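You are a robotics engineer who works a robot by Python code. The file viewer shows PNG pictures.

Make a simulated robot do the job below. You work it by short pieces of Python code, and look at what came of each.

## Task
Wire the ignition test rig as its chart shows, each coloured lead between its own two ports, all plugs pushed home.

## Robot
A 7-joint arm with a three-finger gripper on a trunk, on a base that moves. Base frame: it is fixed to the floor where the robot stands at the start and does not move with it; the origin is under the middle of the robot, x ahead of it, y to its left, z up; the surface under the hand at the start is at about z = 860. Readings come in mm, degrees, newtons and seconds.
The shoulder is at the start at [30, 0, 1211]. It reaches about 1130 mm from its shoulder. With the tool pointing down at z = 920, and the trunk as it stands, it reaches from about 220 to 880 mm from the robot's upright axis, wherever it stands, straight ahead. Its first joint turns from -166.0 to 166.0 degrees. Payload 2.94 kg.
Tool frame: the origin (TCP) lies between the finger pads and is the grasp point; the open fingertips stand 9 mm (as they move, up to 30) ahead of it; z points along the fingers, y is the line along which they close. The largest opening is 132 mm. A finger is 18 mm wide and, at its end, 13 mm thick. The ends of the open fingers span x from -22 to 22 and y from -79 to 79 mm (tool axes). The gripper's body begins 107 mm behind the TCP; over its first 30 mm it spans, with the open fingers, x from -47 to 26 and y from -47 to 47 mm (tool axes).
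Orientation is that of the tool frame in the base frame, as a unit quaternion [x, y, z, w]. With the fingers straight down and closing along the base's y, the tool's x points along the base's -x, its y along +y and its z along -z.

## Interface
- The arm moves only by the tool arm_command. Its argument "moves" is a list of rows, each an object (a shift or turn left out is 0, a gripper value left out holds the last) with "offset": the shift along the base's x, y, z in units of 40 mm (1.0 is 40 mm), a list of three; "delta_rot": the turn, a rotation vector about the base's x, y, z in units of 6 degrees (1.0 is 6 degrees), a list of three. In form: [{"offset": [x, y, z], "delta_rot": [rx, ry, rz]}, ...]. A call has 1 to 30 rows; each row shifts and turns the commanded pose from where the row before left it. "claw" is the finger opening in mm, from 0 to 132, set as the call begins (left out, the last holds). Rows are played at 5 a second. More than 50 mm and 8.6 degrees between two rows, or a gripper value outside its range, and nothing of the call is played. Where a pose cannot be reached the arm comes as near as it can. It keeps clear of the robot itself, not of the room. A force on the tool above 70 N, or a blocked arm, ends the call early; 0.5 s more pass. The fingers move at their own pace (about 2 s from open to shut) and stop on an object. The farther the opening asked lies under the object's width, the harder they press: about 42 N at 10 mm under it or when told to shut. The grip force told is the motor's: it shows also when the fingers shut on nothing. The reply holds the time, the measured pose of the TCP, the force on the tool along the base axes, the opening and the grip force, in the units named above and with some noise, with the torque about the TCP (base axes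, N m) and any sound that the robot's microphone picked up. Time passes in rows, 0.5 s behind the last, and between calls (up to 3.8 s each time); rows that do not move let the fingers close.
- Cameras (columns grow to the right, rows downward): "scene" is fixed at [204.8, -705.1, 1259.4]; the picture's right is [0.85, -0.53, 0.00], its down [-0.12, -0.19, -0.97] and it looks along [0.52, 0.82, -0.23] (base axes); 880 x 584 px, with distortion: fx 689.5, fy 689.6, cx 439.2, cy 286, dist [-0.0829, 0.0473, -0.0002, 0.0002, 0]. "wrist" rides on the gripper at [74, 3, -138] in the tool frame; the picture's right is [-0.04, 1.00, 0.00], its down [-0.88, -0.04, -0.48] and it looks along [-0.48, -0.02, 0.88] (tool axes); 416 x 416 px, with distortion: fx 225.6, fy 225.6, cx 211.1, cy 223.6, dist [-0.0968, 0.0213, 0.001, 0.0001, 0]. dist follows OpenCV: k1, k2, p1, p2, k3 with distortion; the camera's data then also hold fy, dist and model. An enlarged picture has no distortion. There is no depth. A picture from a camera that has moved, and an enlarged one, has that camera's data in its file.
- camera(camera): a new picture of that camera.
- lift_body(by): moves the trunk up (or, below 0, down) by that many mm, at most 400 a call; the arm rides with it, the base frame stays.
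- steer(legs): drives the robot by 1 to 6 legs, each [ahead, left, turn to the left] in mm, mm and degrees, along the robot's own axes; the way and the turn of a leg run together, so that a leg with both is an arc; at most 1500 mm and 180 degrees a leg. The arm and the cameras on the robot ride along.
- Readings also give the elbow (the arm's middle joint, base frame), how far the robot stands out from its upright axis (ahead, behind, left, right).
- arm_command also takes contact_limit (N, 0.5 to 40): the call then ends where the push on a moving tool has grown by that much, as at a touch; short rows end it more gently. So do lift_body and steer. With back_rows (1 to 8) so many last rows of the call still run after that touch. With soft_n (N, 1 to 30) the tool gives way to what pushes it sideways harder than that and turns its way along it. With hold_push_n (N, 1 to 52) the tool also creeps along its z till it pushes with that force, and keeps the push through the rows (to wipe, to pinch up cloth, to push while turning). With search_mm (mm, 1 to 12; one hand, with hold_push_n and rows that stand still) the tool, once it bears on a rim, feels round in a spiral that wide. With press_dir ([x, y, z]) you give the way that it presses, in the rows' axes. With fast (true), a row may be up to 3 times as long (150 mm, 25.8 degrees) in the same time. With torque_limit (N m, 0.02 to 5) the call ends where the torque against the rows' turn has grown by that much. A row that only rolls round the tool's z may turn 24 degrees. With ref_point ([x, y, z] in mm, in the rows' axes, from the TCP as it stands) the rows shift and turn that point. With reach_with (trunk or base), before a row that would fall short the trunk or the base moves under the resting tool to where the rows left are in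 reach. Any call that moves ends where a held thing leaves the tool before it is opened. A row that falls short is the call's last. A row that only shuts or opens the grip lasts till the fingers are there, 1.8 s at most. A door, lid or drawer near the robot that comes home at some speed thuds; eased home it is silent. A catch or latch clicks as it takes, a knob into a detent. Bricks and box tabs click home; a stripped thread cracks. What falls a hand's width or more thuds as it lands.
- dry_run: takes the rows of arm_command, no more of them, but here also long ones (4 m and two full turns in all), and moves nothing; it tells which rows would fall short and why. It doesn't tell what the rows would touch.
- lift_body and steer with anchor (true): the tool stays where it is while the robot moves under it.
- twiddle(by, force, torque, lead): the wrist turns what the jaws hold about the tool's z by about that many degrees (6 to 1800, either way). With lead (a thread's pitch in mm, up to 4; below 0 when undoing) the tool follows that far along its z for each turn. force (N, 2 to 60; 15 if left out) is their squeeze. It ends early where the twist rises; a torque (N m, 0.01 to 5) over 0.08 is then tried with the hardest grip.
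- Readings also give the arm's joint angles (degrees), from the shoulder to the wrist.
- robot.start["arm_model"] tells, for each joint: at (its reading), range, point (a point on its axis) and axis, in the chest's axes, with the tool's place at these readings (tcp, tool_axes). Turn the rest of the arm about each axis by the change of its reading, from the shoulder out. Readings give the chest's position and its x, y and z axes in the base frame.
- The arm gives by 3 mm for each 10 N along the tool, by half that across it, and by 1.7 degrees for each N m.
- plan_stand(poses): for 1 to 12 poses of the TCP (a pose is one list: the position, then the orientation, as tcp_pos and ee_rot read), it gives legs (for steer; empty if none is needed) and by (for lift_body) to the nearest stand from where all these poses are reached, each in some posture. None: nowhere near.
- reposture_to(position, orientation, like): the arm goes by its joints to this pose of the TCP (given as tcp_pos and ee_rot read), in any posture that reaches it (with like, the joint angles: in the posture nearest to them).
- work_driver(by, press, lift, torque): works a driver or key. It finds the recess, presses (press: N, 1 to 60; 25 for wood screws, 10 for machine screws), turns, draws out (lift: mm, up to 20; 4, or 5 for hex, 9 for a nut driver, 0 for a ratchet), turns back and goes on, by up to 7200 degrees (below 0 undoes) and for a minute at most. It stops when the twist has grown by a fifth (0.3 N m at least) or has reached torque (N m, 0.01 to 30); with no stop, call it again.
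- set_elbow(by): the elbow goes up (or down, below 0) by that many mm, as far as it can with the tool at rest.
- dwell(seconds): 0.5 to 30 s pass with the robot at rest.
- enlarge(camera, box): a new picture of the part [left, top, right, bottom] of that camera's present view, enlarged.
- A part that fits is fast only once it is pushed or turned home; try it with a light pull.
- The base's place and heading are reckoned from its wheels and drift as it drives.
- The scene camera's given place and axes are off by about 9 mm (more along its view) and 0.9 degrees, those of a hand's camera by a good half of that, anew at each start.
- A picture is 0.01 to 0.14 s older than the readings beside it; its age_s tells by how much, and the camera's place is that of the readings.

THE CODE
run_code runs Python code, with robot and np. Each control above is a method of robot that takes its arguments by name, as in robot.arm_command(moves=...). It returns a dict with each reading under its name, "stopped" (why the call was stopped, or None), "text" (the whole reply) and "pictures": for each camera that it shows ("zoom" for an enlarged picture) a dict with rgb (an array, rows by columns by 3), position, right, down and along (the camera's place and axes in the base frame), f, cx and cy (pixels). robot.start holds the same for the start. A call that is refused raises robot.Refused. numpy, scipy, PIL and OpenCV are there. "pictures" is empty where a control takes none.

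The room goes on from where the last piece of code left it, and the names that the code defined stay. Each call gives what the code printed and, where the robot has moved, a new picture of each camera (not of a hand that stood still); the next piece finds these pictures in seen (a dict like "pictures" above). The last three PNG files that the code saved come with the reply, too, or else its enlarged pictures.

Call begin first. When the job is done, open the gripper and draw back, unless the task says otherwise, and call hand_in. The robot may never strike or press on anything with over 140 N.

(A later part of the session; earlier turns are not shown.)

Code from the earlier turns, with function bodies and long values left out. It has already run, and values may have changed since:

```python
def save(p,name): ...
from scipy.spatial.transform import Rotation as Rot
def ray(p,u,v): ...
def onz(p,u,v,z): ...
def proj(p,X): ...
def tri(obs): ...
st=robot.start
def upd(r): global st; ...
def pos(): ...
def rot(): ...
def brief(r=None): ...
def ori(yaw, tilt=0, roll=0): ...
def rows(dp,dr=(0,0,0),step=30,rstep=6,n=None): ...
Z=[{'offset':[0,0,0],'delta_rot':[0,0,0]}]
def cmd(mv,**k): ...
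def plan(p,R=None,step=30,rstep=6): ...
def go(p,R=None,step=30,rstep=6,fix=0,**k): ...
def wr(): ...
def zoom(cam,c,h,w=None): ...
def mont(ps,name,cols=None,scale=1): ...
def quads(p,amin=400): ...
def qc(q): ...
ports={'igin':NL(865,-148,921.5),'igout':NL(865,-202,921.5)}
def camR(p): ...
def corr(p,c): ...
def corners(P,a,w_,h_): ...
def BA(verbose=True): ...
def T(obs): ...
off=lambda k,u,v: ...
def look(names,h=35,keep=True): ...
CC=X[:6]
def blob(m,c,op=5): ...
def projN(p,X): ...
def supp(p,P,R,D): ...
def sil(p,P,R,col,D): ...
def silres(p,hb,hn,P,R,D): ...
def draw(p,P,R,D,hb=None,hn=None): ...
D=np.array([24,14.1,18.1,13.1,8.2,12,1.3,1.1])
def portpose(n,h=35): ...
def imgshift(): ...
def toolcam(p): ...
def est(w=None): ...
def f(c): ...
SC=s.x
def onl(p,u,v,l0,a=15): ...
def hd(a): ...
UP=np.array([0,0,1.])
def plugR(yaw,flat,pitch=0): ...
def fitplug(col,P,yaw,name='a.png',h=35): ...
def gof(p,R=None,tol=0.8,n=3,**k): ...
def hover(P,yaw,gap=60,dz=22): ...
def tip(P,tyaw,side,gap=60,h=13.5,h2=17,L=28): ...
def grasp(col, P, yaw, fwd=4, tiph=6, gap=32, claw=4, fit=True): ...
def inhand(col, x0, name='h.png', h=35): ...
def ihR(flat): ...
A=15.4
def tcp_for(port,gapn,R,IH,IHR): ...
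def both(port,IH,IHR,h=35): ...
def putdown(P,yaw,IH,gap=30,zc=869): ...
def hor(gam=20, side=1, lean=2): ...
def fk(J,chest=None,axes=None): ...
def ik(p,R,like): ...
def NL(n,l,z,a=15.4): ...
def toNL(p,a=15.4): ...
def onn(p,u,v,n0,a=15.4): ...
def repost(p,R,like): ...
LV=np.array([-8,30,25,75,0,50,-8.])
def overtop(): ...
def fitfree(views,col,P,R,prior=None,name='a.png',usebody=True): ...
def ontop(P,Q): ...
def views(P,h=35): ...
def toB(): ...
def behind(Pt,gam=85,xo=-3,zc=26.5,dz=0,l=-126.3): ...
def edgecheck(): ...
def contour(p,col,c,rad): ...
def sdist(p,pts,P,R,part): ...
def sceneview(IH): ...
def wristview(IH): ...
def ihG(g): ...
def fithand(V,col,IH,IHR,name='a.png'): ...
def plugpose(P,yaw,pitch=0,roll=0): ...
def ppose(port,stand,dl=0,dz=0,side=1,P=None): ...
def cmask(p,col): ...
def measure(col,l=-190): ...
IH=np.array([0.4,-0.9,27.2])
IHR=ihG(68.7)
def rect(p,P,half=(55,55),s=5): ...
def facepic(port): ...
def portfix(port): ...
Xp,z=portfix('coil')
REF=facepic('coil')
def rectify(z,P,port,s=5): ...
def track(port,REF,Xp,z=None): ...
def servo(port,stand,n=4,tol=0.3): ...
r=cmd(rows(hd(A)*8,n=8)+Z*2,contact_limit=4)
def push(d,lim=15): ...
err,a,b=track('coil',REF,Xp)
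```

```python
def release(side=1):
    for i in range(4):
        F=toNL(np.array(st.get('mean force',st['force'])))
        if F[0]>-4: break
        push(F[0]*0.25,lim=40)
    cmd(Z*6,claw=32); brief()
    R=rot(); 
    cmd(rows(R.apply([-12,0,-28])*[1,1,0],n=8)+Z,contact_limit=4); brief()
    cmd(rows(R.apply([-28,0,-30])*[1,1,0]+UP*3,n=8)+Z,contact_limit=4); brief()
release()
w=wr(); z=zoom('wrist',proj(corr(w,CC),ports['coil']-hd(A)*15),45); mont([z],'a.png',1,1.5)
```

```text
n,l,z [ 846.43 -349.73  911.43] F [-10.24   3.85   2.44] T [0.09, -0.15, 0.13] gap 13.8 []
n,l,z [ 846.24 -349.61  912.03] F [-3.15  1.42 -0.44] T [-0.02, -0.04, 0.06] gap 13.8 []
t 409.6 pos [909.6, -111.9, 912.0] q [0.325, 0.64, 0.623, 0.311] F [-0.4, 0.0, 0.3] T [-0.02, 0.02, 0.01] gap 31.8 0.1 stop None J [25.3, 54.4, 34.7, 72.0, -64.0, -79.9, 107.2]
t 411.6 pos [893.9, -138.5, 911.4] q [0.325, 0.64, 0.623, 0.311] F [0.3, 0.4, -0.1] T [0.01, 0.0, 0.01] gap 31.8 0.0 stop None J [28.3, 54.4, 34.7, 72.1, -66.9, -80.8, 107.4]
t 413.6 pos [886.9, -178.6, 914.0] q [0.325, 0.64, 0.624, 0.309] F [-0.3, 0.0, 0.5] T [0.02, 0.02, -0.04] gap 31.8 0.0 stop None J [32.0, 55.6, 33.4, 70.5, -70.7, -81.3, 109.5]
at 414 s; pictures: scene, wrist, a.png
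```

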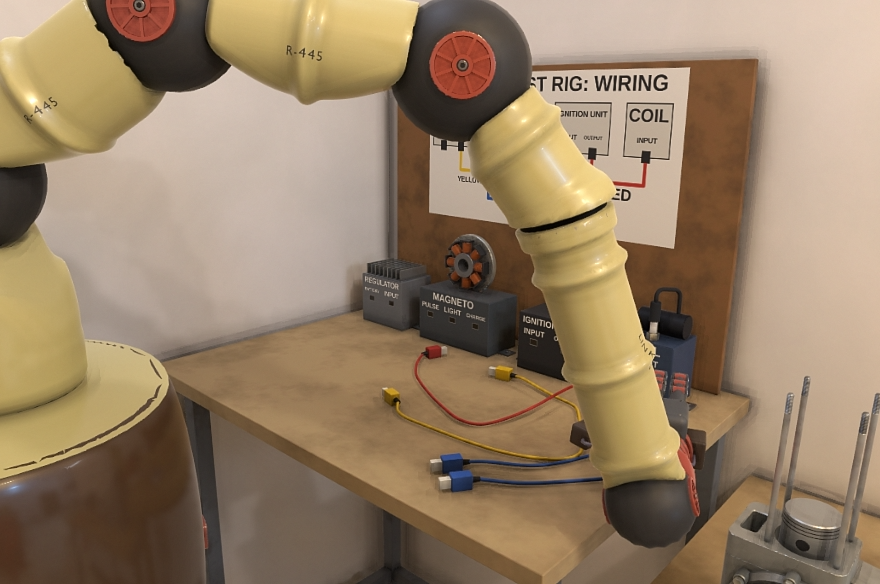

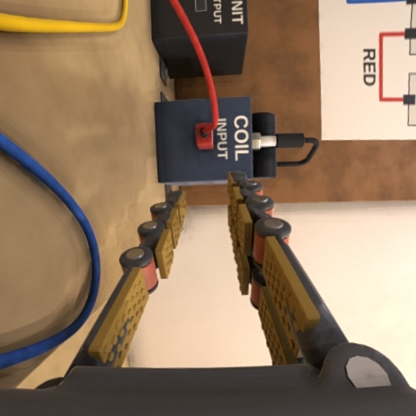

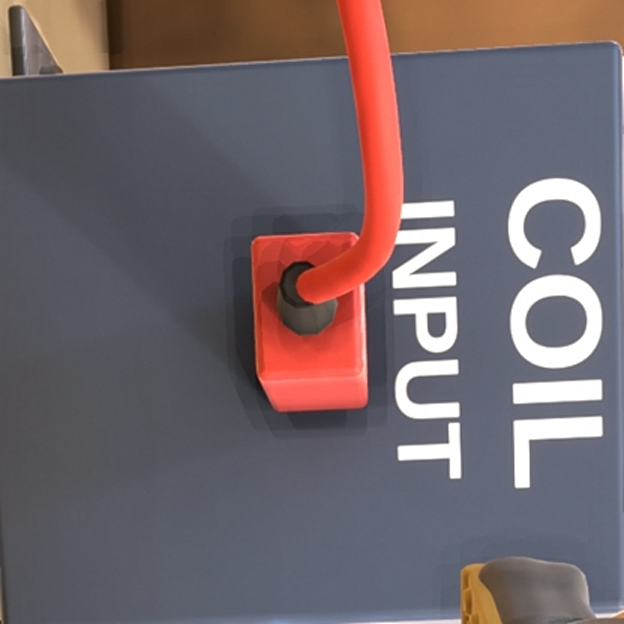

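```python
cmd(rows(UP*20+hd(A+90)*10,n=3)+rows(UP*70+hd(A+90)*25,n=5),contact_limit=6); brief()
def toV(n=790,l=-100):
    go(NL(800,-130,1060),ori(A,75),rstep=6)
    repost(NL(n,l,1030),ori(A),LV)
go(pos()+UP*40+hd(A+90)*100); toV(790,-20)
Pr=NL(812,12,869)
hover(Pr,10,gap=60,dz=45)
Pr,yr,fl=fitplug('r',Pr,5,h=45)
Sc=corr(robot.camera(camera='scene')['pictures']['scene'],SC); save(zoom('scene',proj(Sc,ports['coil']),48,73),'b.png')
```

```text
t 417.8 pos [878.0, -145.6, 1003.6] q [0.326, 0.639, 0.623, 0.311] F [-0.2, -0.6, -0.7] T [0.0, -0.01, 0.01] gap 31.8 0.1 stop None J [29.6, 42.1, 34.8, 81.7, -68.6, -80.2, 110.1]
t 427.0 pos [767.0, 190.7, 1030.5] q [-0.133, 0.991, 0.0, 0.003] F [0.2, -0.3, 0.2] T [0.03, 0.02, 0.0] gap 31.8 0.1 stop None J [-19.6, 24.0, 22.7, 82.7, 0.1, 50.0, 4.0]
  edge [792.77 227.78 867.65  -2.94] cost 0.62
  flat [795.14 227.94 862.56  -2.69] cost 14.47
at 429 s; pictures: scene, wrist, a.png, b.png
```

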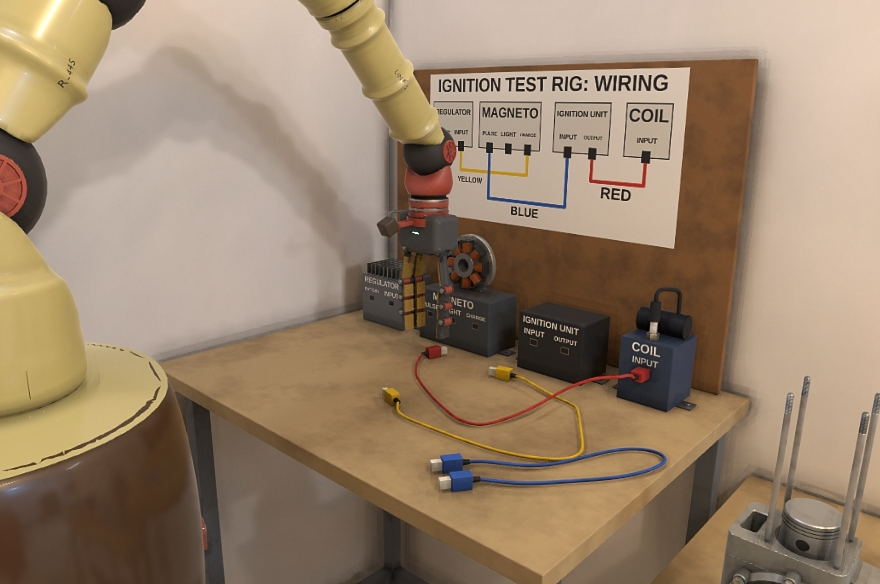

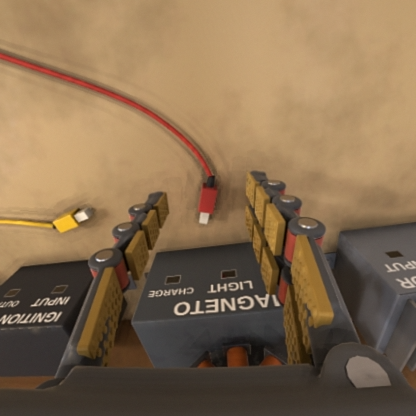

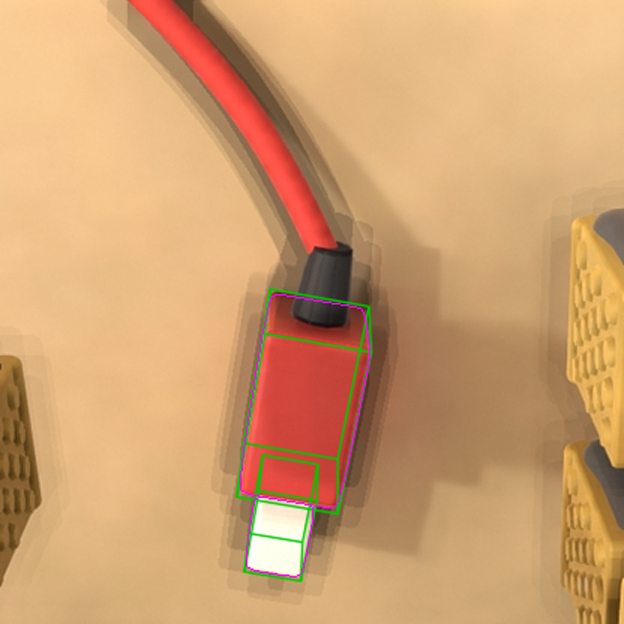

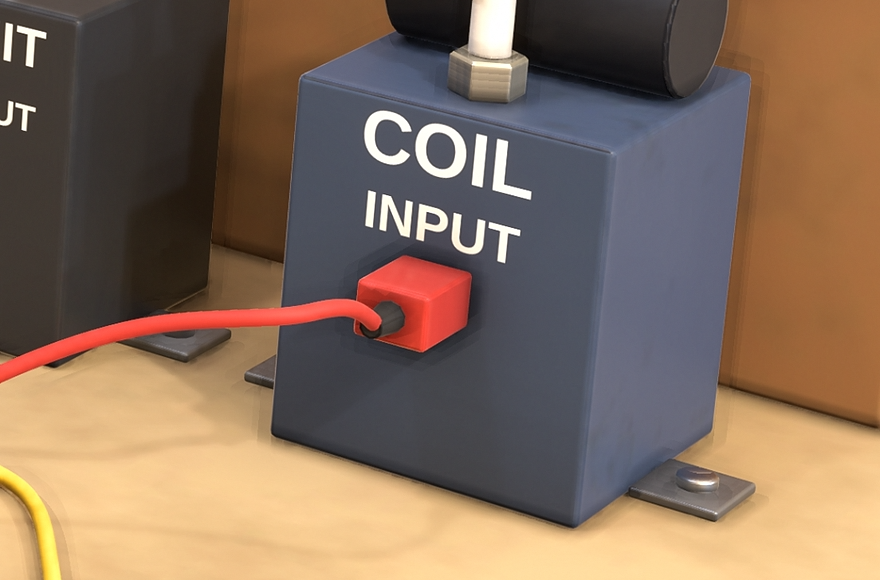

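```python
Pr,yr=grasp('r',Pr,yr,fwd=0,tiph=5,gap=28)
cmd(rows(UP*60,n=4)); 
IH=np.array([1,-0.7,26])
TOP=NL(930,-131,964)
overtop()
```

```text
edge [792.33 227.77 868.71  -2.61] cost 0.33
  flat [794.35 227.53 864.29  -2.89] cost 14.74
t 435.8 pos [792.0, 228.1, 893.8] q [0.02, 1.0, 0.002, 0.001] F [-0.4, 0.1, 0.4] T [0.0, 0.02, 0.01] gap 28.0 0.2 stop None J [-21.9, 38.0, 25.4, 74.3, 0.3, 41.8, 23.7]
t 438.4 pos [793.3, 228.7, 896.4] q [0.02, 1.0, 0.001, 0.001] F [0.2, -0.4, -0.5] T [-0.01, 0.0, 0.01] gap 13.9 38.6 stop None J [-21.9, 37.9, 25.3, 74.3, 0.2, 42.0, 23.7]
t 446.6 pos [933.8, 121.5, 997.2] q [-0.131, 0.991, 0.0, 0.001] F [-0.1, -0.2, -0.8] T [-0.01, -0.02, 0.0] gap 13.9 38.6 stop None J [-10.8, 48.2, 13.7, 55.1, 0.0, 62.6, -4.7]
at 447 s; pictures: scene, wrist, g.png, a.png
```

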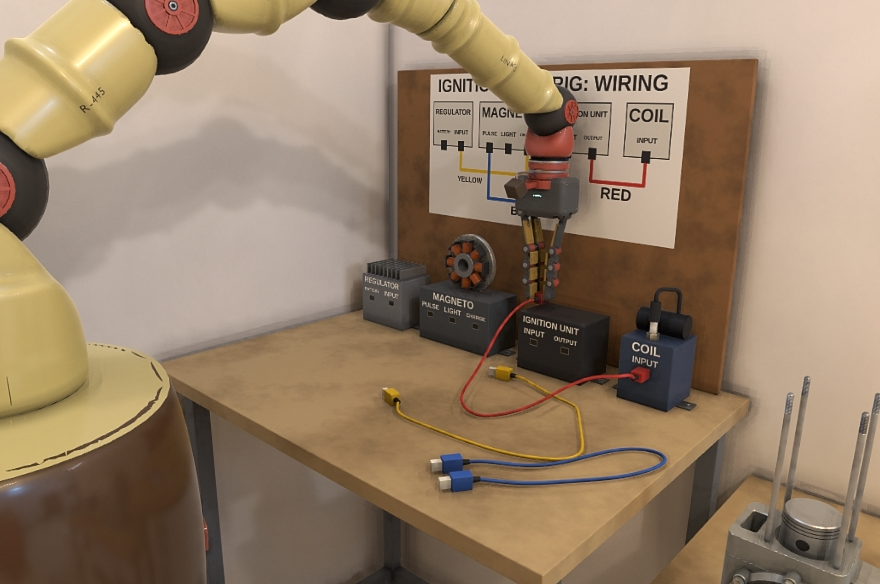

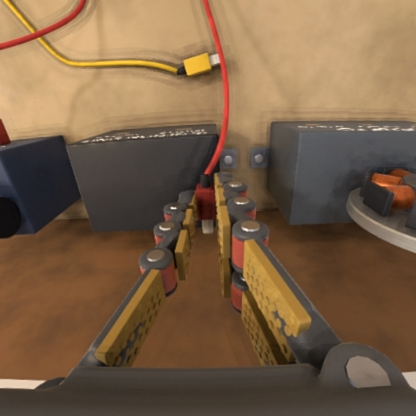

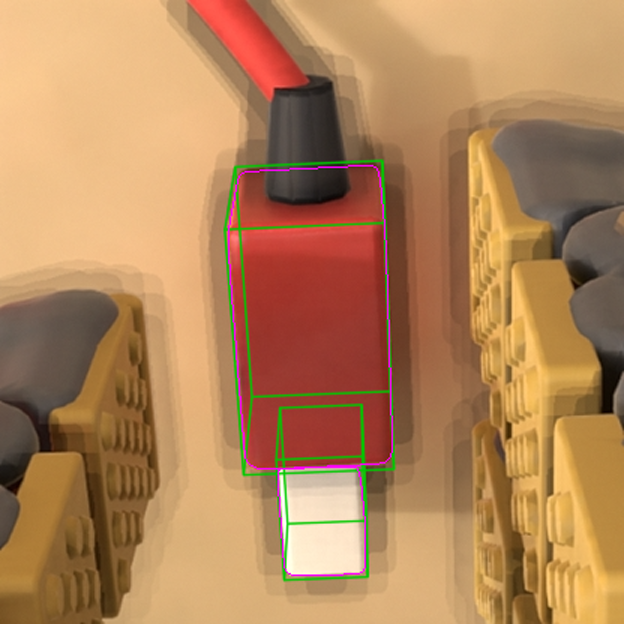

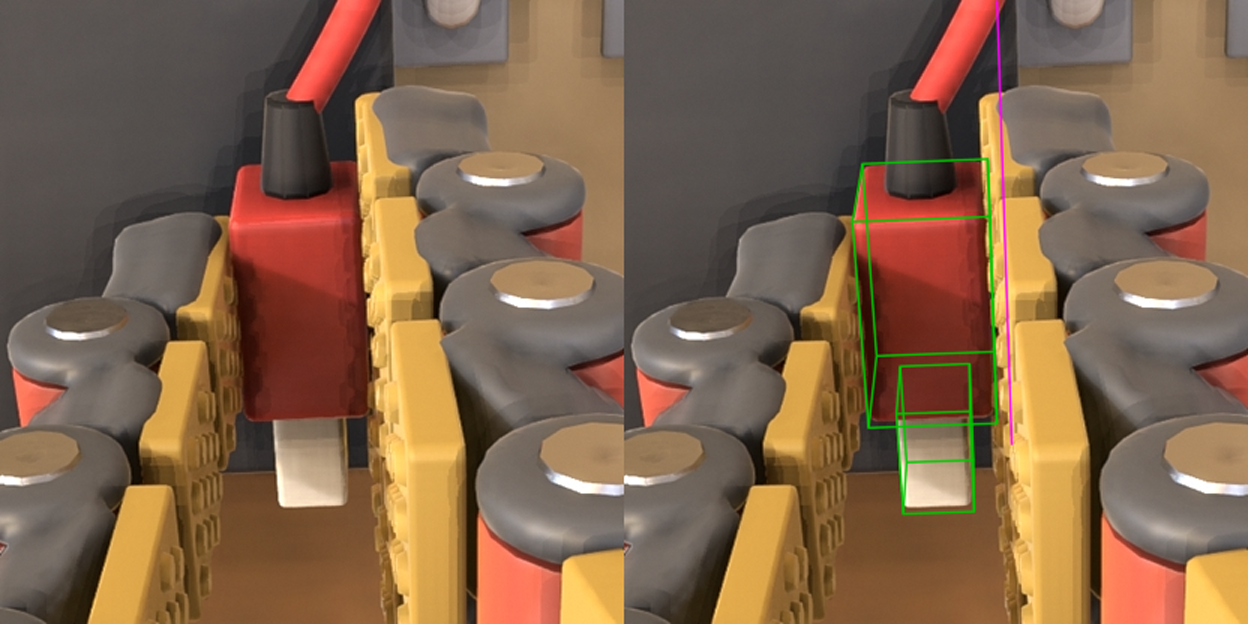

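```python
def settop():
    cmd(rows(-UP*12,n=12),contact_limit=2.5); brief(); print(toNL(est()[0]))
    cmd(Z*8,claw=22); brief()
    z=zoom('wrist',(208,205),45)
    upd(robot.dwell(seconds=2))
    z2_=zoom('wrist',(208,205),45)
    mont([z,z2_],'a.png',2,1.5)
    Sc=corr(robot.camera(camera='scene')['pictures']['scene'],SC); save(zoom('scene',proj(Sc,TOP-UP*20),48,73),'b.png')
settop()
```

```text
t 449.4 pos [932.4, 120.8, 990.1] q [-0.131, 0.991, -0.001, 0.001] F [-0.7, 0.0, 1.1] T [0.02, -0.03, 0.0] gap 13.9 38.0 stop stopped in row 11: the force on the tool changed by as much as was asked; the commanded pose now lies on the row's line, as far along as the tool got J [-10.8, 48.4, 14.0, 55.2, -0.1, 61.9, -4.6]
[ 931.38 -130.78  990.19]
t 451.5 pos [932.8, 120.8, 990.1] q [-0.13, 0.991, 0.002, 0.002] F [-0.5, 0.1, 0.4] T [-0.01, 0.0, -0.01] gap 22.0 0.0 stop None J [-10.7, 48.2, 14.2, 55.4, 0.3, 61.5, -4.9]
at 454 s; pictures: scene, wrist, a.png, b.png
```

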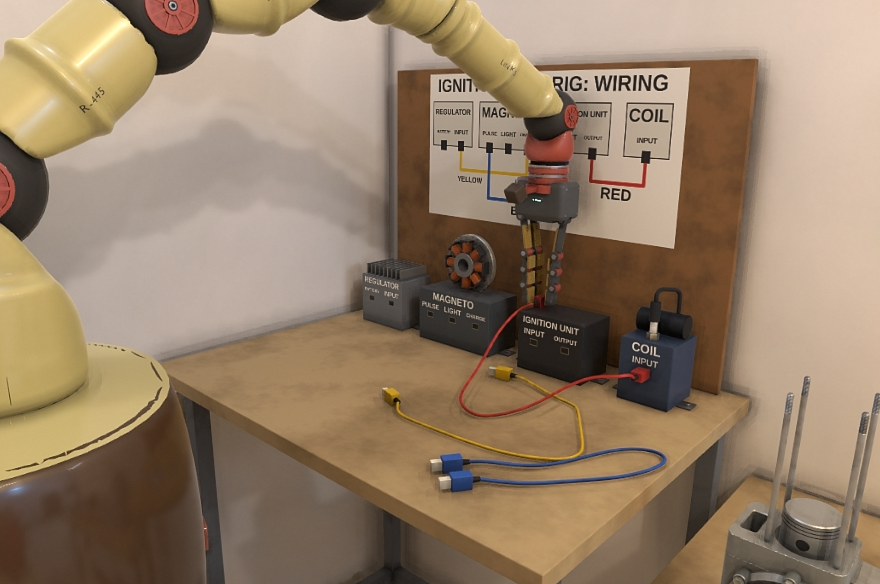

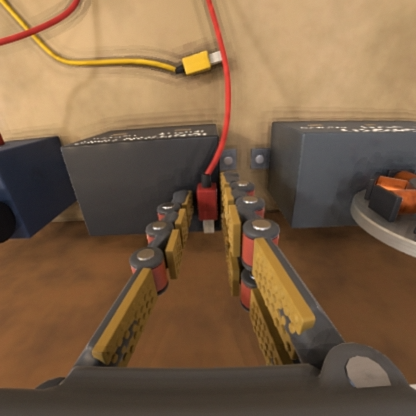

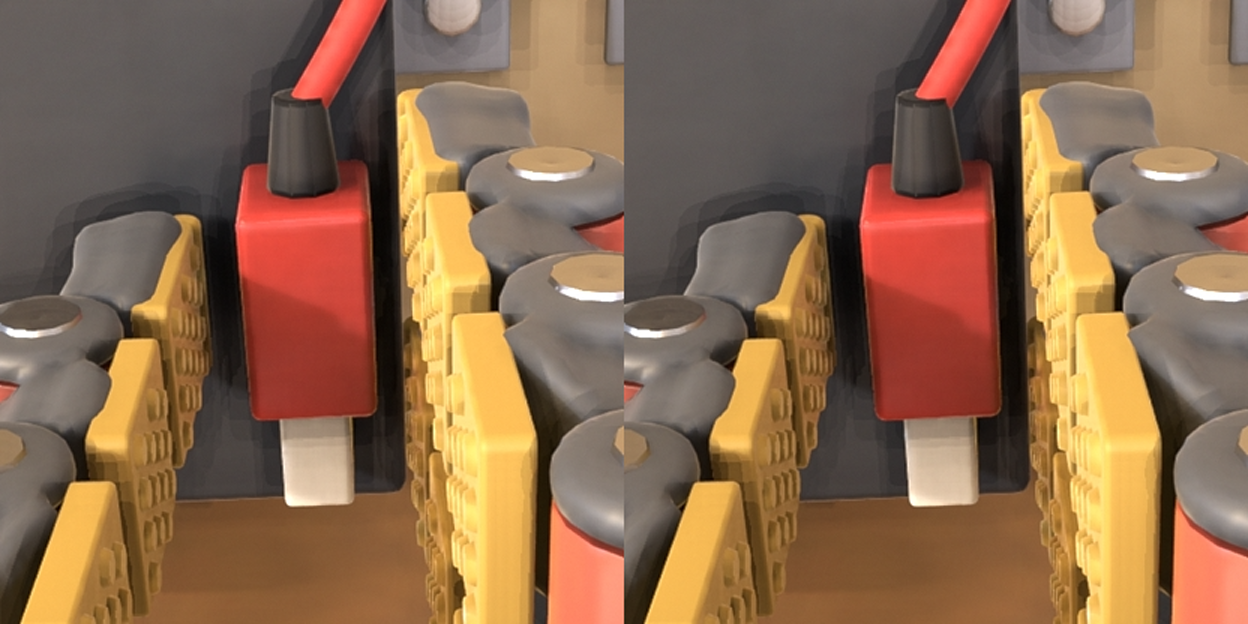

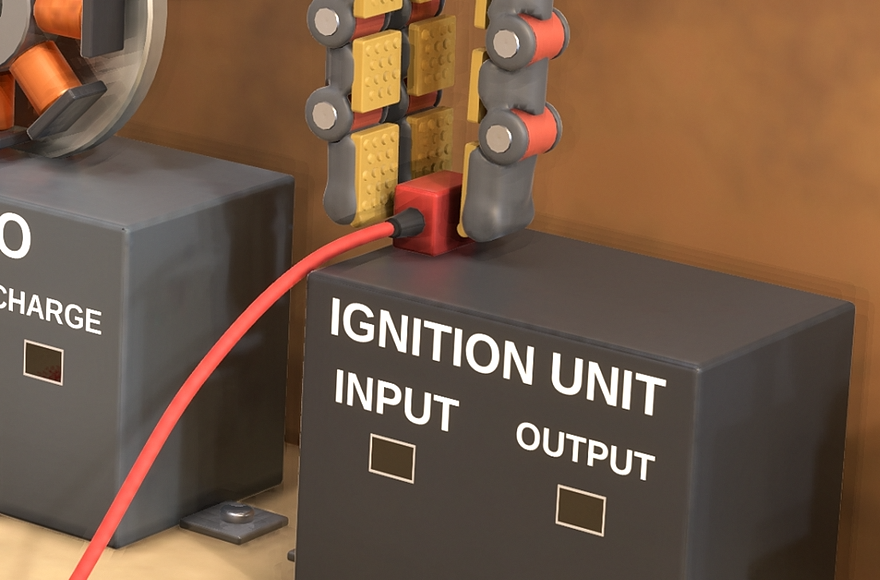

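```python
cmd(Z*4,claw=40); cmd(rows(UP*30,n=6)+Z*2)
Pt,Qt=fitfree(views(NL(930,-131,964)),'r',NL(930,-131,964),plugR(A,0,0),ontop,name='c.png')
toB()
GAM=72
p,R=behind(Pt,GAM,xo=2,zc=26,dz=45); gof(p,R); brief()
p,R=behind(Pt,GAM,xo=2,zc=26,dz=24); gof(p,R); brief()
ey,z=edgecheck()
w=wr(); z=zoom('wrist',proj(corr(w,CC),Pt),50)
im=draw(corr(z,CC),Pt,Qt,D); mont([z,im],'a.png',2,1.5)
```

```text
fit [ 930.   -130.32  965.41] yaw,pitch,roll [14.54 -0.69 -1.25] scene off [-0.19 -0.3  -0.62] cost 5.93
t 462.8 pos [852.5, 104.0, 1090.3] q [-0.101, 0.76, 0.086, 0.636] F [0.5, 0.3, -0.9] T [0.03, -0.03, 0.0] gap 44.2 0.1 stop None J [-7.4, 6.1, 51.4, 100.2, -9.6, -58.2, 3.9]
t 464.1 pos [905.9, 117.5, 1019.4] q [-0.109, 0.8, 0.079, 0.585] F [-0.1, 0.0, 0.0] T [-0.02, 0.04, 0.03] gap 44.2 0.1 stop None J [-8.4, 18.0, 48.6, 90.1, -9.1, -49.4, 3.7]
t 466.7 pos [905.8, 118.8, 998.4] q [-0.108, 0.804, 0.079, 0.579] F [0.1, 0.7, -0.1] T [0.0, 0.0, 0.0] gap 44.2 0.0 stop None J [-8.5, 21.0, 48.7, 88.8, -9.0, -50.7, 3.6]
edge at tool y [5.8 5.8 5.8 5.9 5.9 5.9 6.  6. ]
at 467 s; pictures: scene, wrist, c.png, a.png
```

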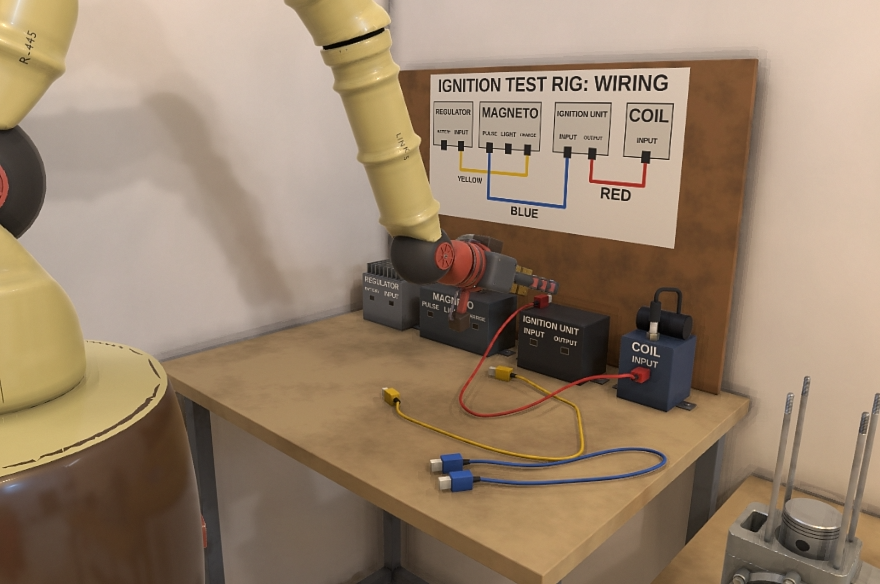

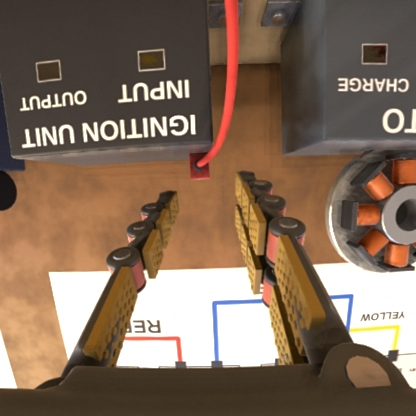

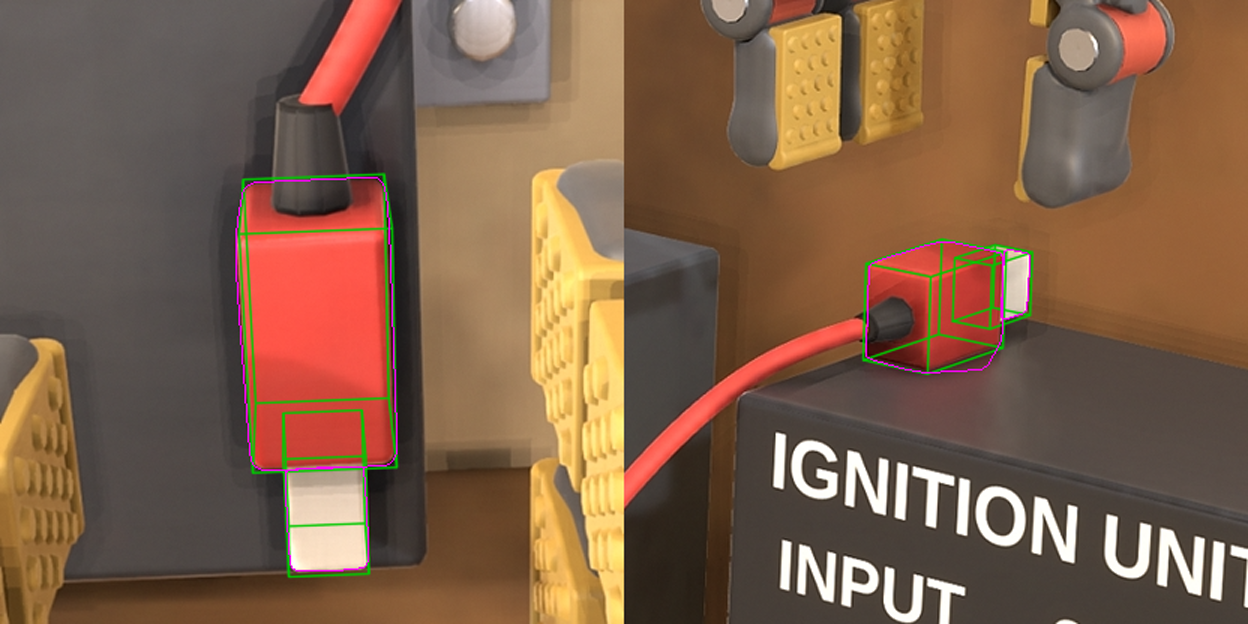

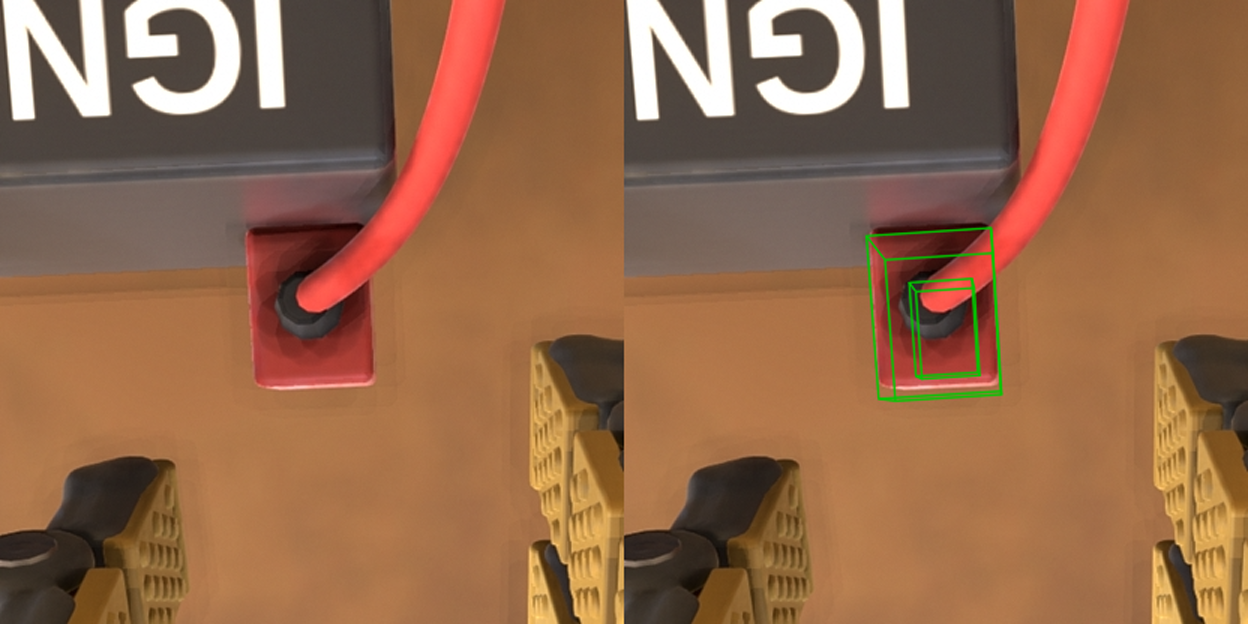

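```python
def regrip(Pt,gam,xo,zc):
    p,R=behind(Pt,gam,xo=xo,zc=zc)
    r=go(p+UP*4,R,contact_limit=3)
    if r['stopped']: return False
    r=gof(p,R,contact_limit=3); brief()
    for i in range(2):
        ey,z=edgecheck()
        if abs(ey-4.8)<0.6 or abs(ey-4.8)>4: break
        cmd(rows(hd(A+90)*(ey-4.8))+Z*2)
    cmd(Z*3,claw=26); cmd(Z*4,claw=18); cmd(Z*6,claw=3); brief()
    cmd(rows(UP*25,n=8)+Z*2,contact_limit=5); brief()
    return True
Pt[2]=964.3
if regrip(Pt,GAM,2,26):
    IH=np.array([2,-0.8,26.]); IHR=ihG(GAM)
    go(pos()-hd(A)*70+UP*10)
    (IH1,IHR1),V=measure('r',-170)
```

```text
t 470.3 pos [907.6, 118.4, 975.0] q [-0.109, 0.801, 0.078, 0.584] F [-0.2, 0.3, 0.3] T [-0.01, 0.06, -0.01] gap 44.2 0.0 stop None J [-8.5, 24.0, 49.7, 86.8, -8.6, -53.2, 2.9]
edge at tool y [6.3 6.3 6.4 6.4 6.4 6.3 6.3 6.3]
edge at tool y [5.  5.1 5.1 5.1 5.1 5.  5.1 5.3]
t 475.6 pos [906.9, 120.4, 973.8] q [-0.109, 0.802, 0.078, 0.582] F [-0.5, 2.2, 0.5] T [0.06, 0.01, -0.05] gap 14.2 38.2 stop None J [-8.7, 23.8, 49.7, 86.9, -8.3, -52.9, 2.8]
t 477.8 pos [909.2, 119.5, 999.3] q [-0.11, 0.802, 0.078, 0.582] F [-0.2, 0.1, -0.4] T [0.0, 0.03, -0.01] gap 14.2 38.5 stop None J [-8.6, 21.1, 48.8, 88.5, -8.7, -50.9, 3.1]
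t 481.9 pos [808.3, 62.0, 1006.4] q [0.162, 0.738, -0.139, 0.64] F [0.3, 0.4, -0.1] T [-0.01, 0.0, -0.02] gap 14.2 38.2 stop None J [-26.1, 19.9, 54.4, 92.2, 52.7, -73.6, -10.5]
t 486.1 pos [811.7, 71.4, 1005.3] q [-0.244, 0.748, -0.538, 0.303] F [0.1, -0.6, -0.1] T [0.02, -0.02, -0.03] gap 14.2 38.2 stop None J [-30.9, 31.6, 35.8, 92.4, 78.8, -71.4, -98.7]
IH [ 2.8  -0.6  27.66] gamma 71.3 skew 0.6 rel [-1.04 -0.01  0.65] offs [ 0.   -0.   -1.69  0.13 -1.02  0.23  0.    0.  ]
at 486 s; pictures: scene, wrist, a.png
```

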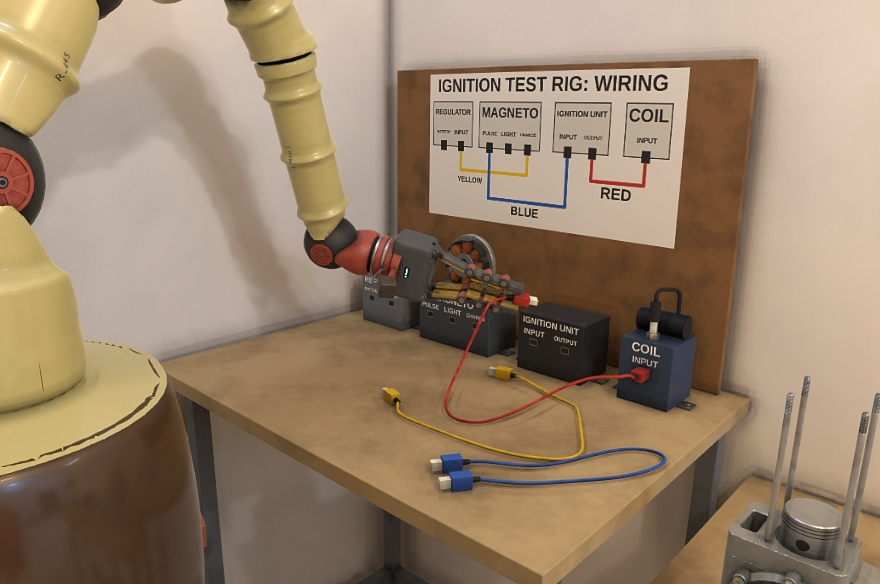

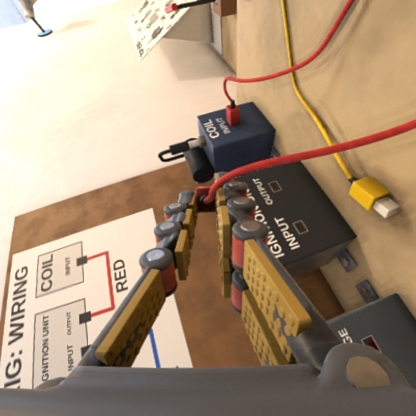

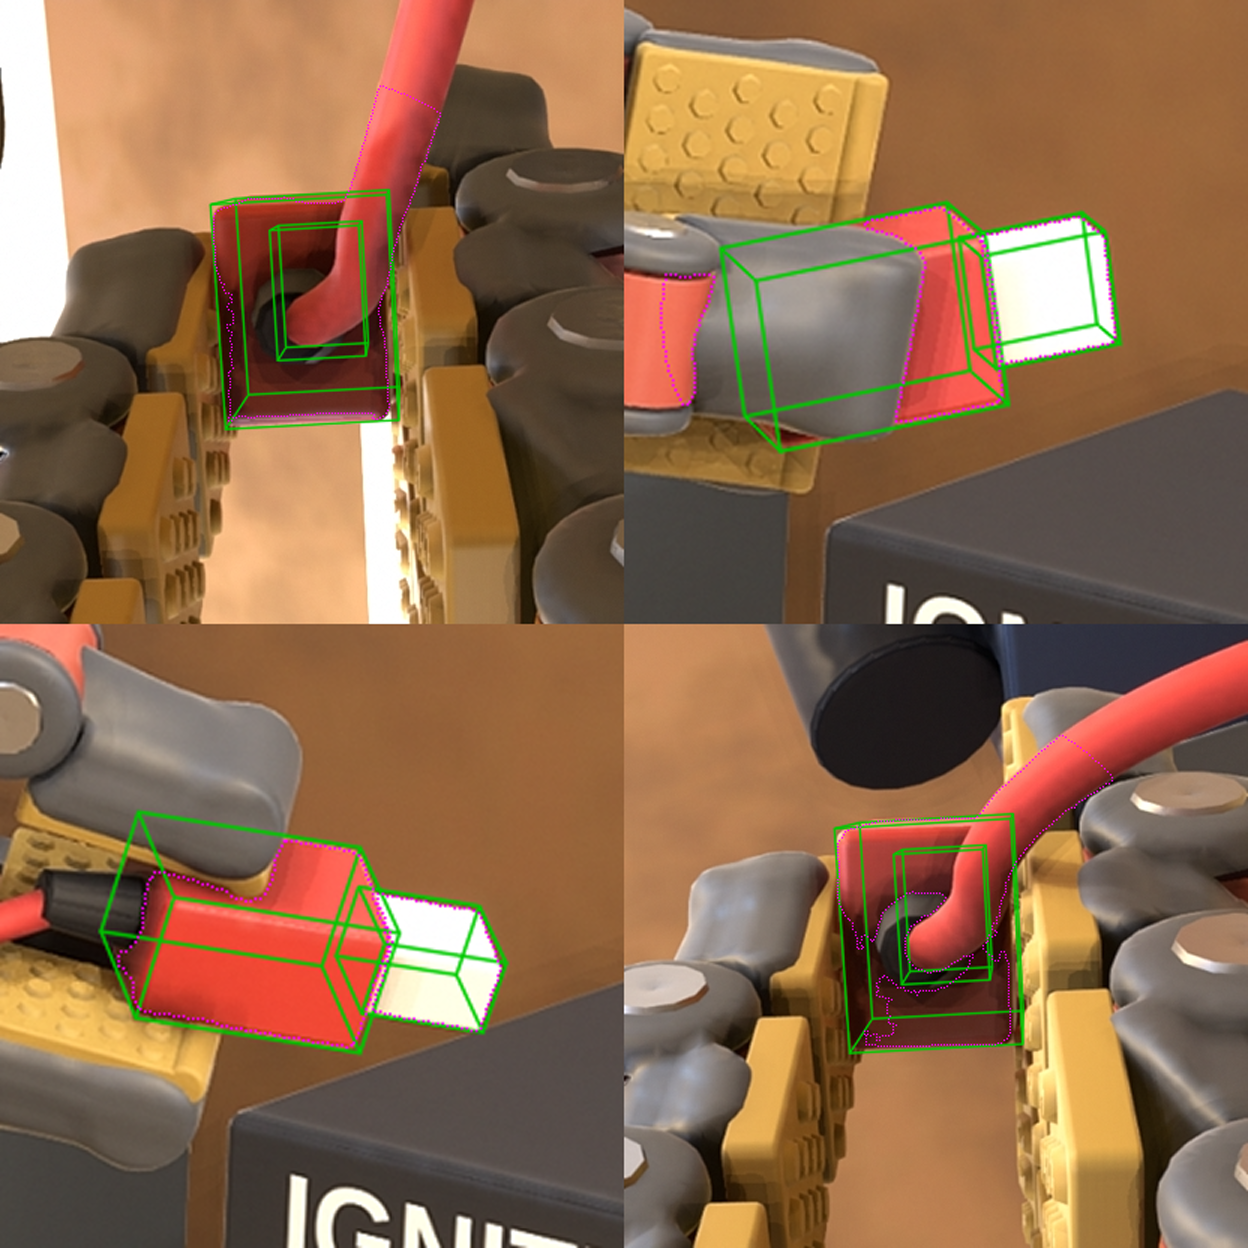

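```python
def clean(Q):
    ax=Q.apply([1,0,0]); g=np.degrees(np.arctan2(ax[2],-ax[0])); sk=np.degrees(np.arcsin(ax[1]))
    return ihG(g)*Rot.from_euler('z',sk,degrees=True)
IH,IHR=IH1,clean(IHR1); PITCH=1.9
def approach(port,side):
    p,R=ppose(port,30,24*side,70,side); go(p,R,step=15,rstep=5); print(R.as_matrix()[2])
    p,R=ppose(port,12,24*side,18,side); r=gof(p,R,step=10)
    p,R=ppose(port,10,24*side,0,side); r=gof(p,R,contact_limit=3); brief()
    Xp,z=portfix(port); REF=facepic(port)
    mont([z,REF,draw(wristview(IH),IH,IHR,D)],'a.png',3)
    return Xp,REF
Xp,REF=approach('igout',-1)
```

```text
[ 0.01 -1.   -0.02]
t 491.4 pos [852.1, 5.1, 911.0] q [-0.492, 0.516, -0.512, 0.479] F [0.1, 0.0, -0.3] T [-0.02, 0.0, 0.02] gap 14.2 38.1 stop None J [-5.9, 41.5, 48.9, 89.4, 8.9, -89.2, -90.3]
port at [ 883.2  -208.04  910.82] corners [-6.84 -4.89  6.81 -4.93  6.86  4.9  -6.82  4.94]
at 491 s; pictures: scene, wrist, a.png
```

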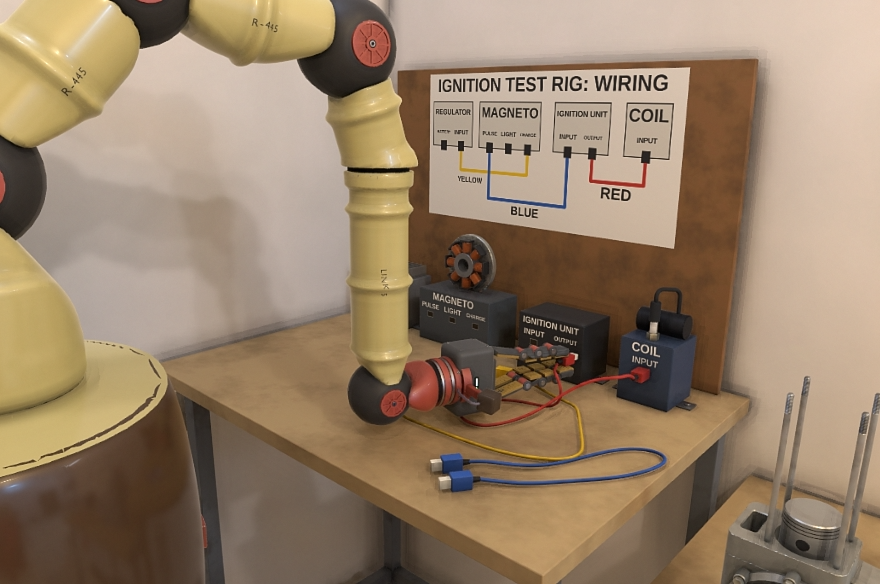

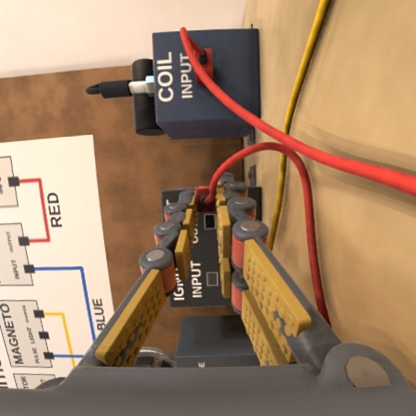

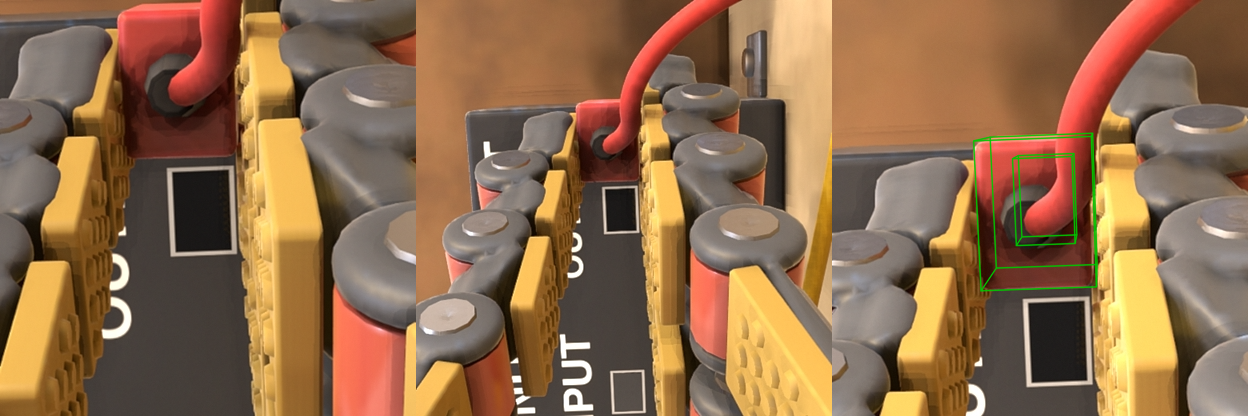

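```python
def start(port,side):
    p,R=ppose(port,6,0,0,side,P=Xp); gof(p,R,step=8,contact_limit=3); brief()
    err,a,b=servo(port,5,3,0.5); err,a,b=servo(port,1.8,4)
    Sc=corr(robot.camera(camera='scene')['pictures']['scene'],SC); save(zoom('scene',proj(Sc,ports[port]-hd(A)*15),48,73),'b.png')
    mont([a,b],'a.png',2); return err
err=start('igout',-1)
```

```text
t 493.7 pos [849.8, 29.2, 910.7] q [-0.489, 0.518, -0.511, 0.481] F [0.3, -0.9, 0.7] T [-0.02, -0.03, 0.01] gap 14.2 37.9 stop None J [-9.3, 41.7, 49.0, 89.0, 12.4, -89.1, -90.1]
shift -0.85 0.70 ncc 0.89 0.91  port-tip (n,l,z) [ 6.07 -0.39  0.41] plug ypr [ 15.3    1.55 -89.84]
shift -0.85 0.70 ncc 0.89 0.91  port-tip (n,l,z) [ 6.07 -0.39  0.41] plug ypr [ 15.3    1.55 -89.84]
shift -0.35 0.47 ncc 0.89 0.93  port-tip (n,l,z) [ 3.39 -0.04 -0.24] plug ypr [ 15.34   1.54 -89.81]
shift -0.27 0.46 ncc 0.89 0.94  port-tip (n,l,z) [ 2.91  0.2  -0.33] plug ypr [ 15.33   1.55 -89.81]
shift -0.02 0.73 ncc 0.90 0.89  port-tip (n,l,z) [2.32 0.28 0.54] plug ypr [ 15.31   1.62 -89.69]
at 497 s; pictures: scene, wrist, b.png, a.png
```

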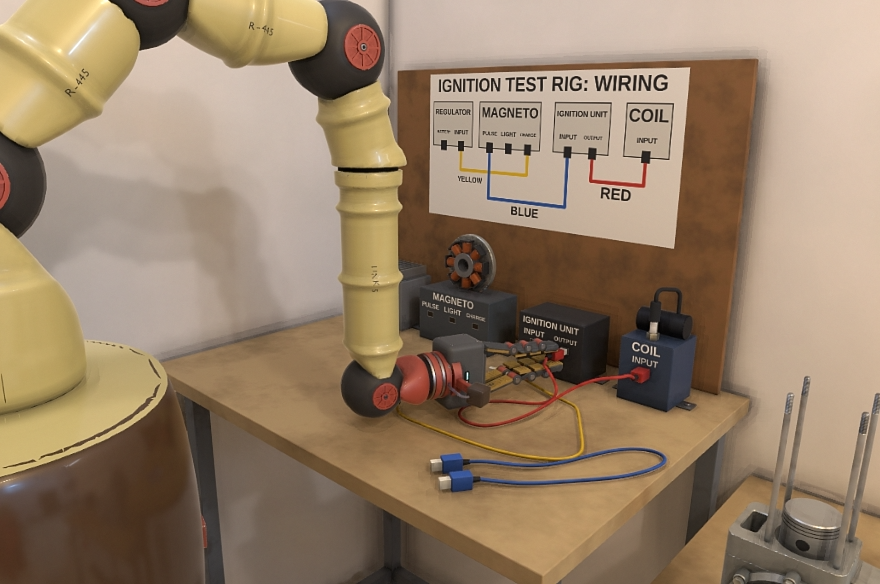

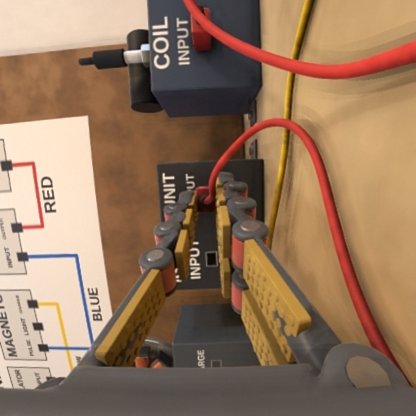

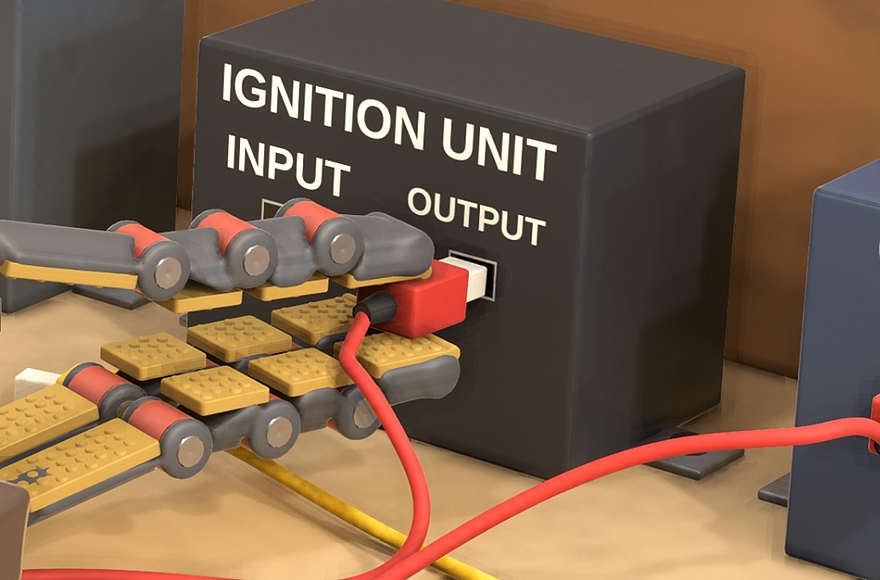

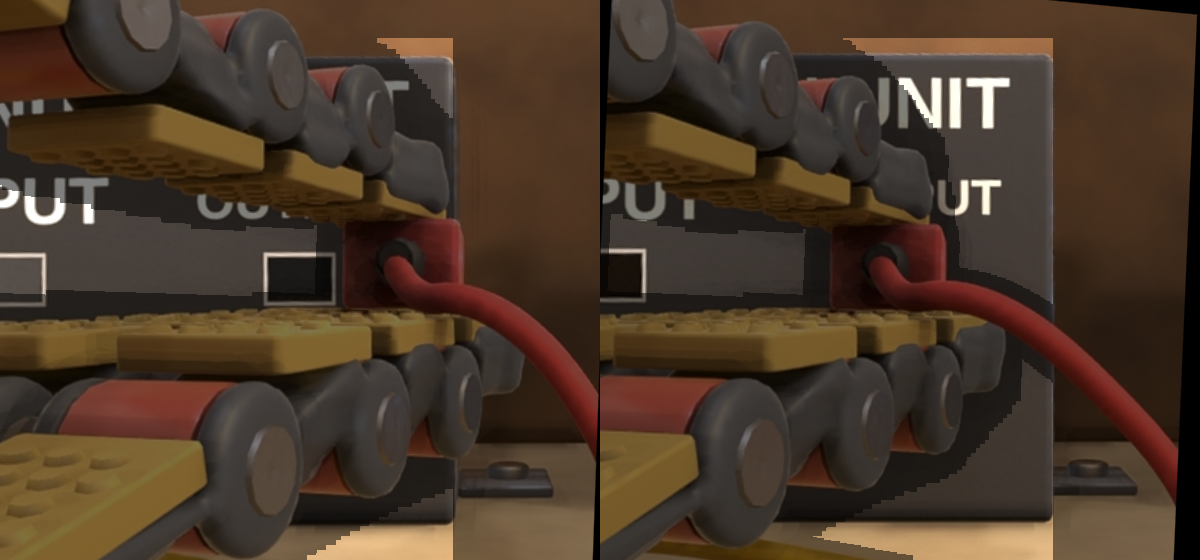

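```python
def insert(port):
    r=cmd(rows(hd(A)*7,n=10)+Z*2,contact_limit=4); brief()
    err,a,b=track(port,REF,Xp)
    if err[0]>-3.0 and r['stopped']: print('on the rim?'); return False
    snap=False
    for i in range(12):
        F=toNL(push(2.0)); snap|='snap' in st['text']
        if -F[0]>(17 if snap else 20) or np.hypot(F[1],F[2])>10: break
    err,a,b=track(port,REF,Xp); mont([b,draw(wristview(IH),IH,IHR,D)],'a.png',2)
    Sc=corr(robot.camera(camera='scene')['pictures']['scene'],SC); save(zoom('scene',proj(Sc,ports[port]-hd(A)*15),48,73),'b.png')
    print('snap',snap); return snap
ok=insert('igout')
```

```text
t 499.7 pos [860.3, 31.4, 911.5] q [-0.49, 0.518, -0.511, 0.48] F [-3.0, -0.4, -0.2] T [0.0, 0.0, 0.01] gap 14.2 37.2 stop None J [-9.4, 42.2, 48.3, 87.9, 12.5, -87.8, -90.4]
shift -0.39 0.59 ncc 0.91 0.94  port-tip (n,l,z) [-3.89 -0.15  0.04] plug ypr [ 15.25   1.62 -89.81]
n,l,z [ 840.53 -196.3   911.6 ] F [-3.09 -0.37  0.75] T [0.0, 0.02, 0.0] gap 14.2 []
n,l,z [ 840.28 -196.78  911.66] F [-4.82  1.49  1.34] T [-0.02, -0.05, 0.03] gap 14.2 []
n,l,z [ 842.05 -197.3   911.32] F [-8.03  2.11  2.02] T [0.0, -0.11, 0.01] gap 14.2 []
n,l,z [ 842.58 -196.57  911.96] F [-12.77   2.02   3.46] T [0.01, -0.17, -0.04] gap 14.2 []
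n,l,z [ 844.77 -196.96  911.45] F [-8.26  2.99  0.8 ] T [0.0, -0.03, 0.06] gap 14.2 ['heard: snap']
n,l,z [ 844.9  -196.15  911.52] F [-9.77  1.56  0.36] T [0.02, -0.02, 0.0] gap 14.2 []
n,l,z [ 846.65 -196.61  911.56] F [-12.81   2.85   2.99] T [0.01, -0.15, 0.06] gap 14.2 []
n,l,z [ 846.47 -196.51  910.92] F [-20.08   2.57   4.56] T [0.06, -0.28, 0.0] gap 14.2 []
shift -0.74 0.00 ncc 0.89 0.95  port-tip (n,l,z) [-13.77  -0.18   0.52] plug ypr [ 15.26   1.24 -89.89]
snap True
at 513 s; pictures: scene, wrist, a.png, b.png
```

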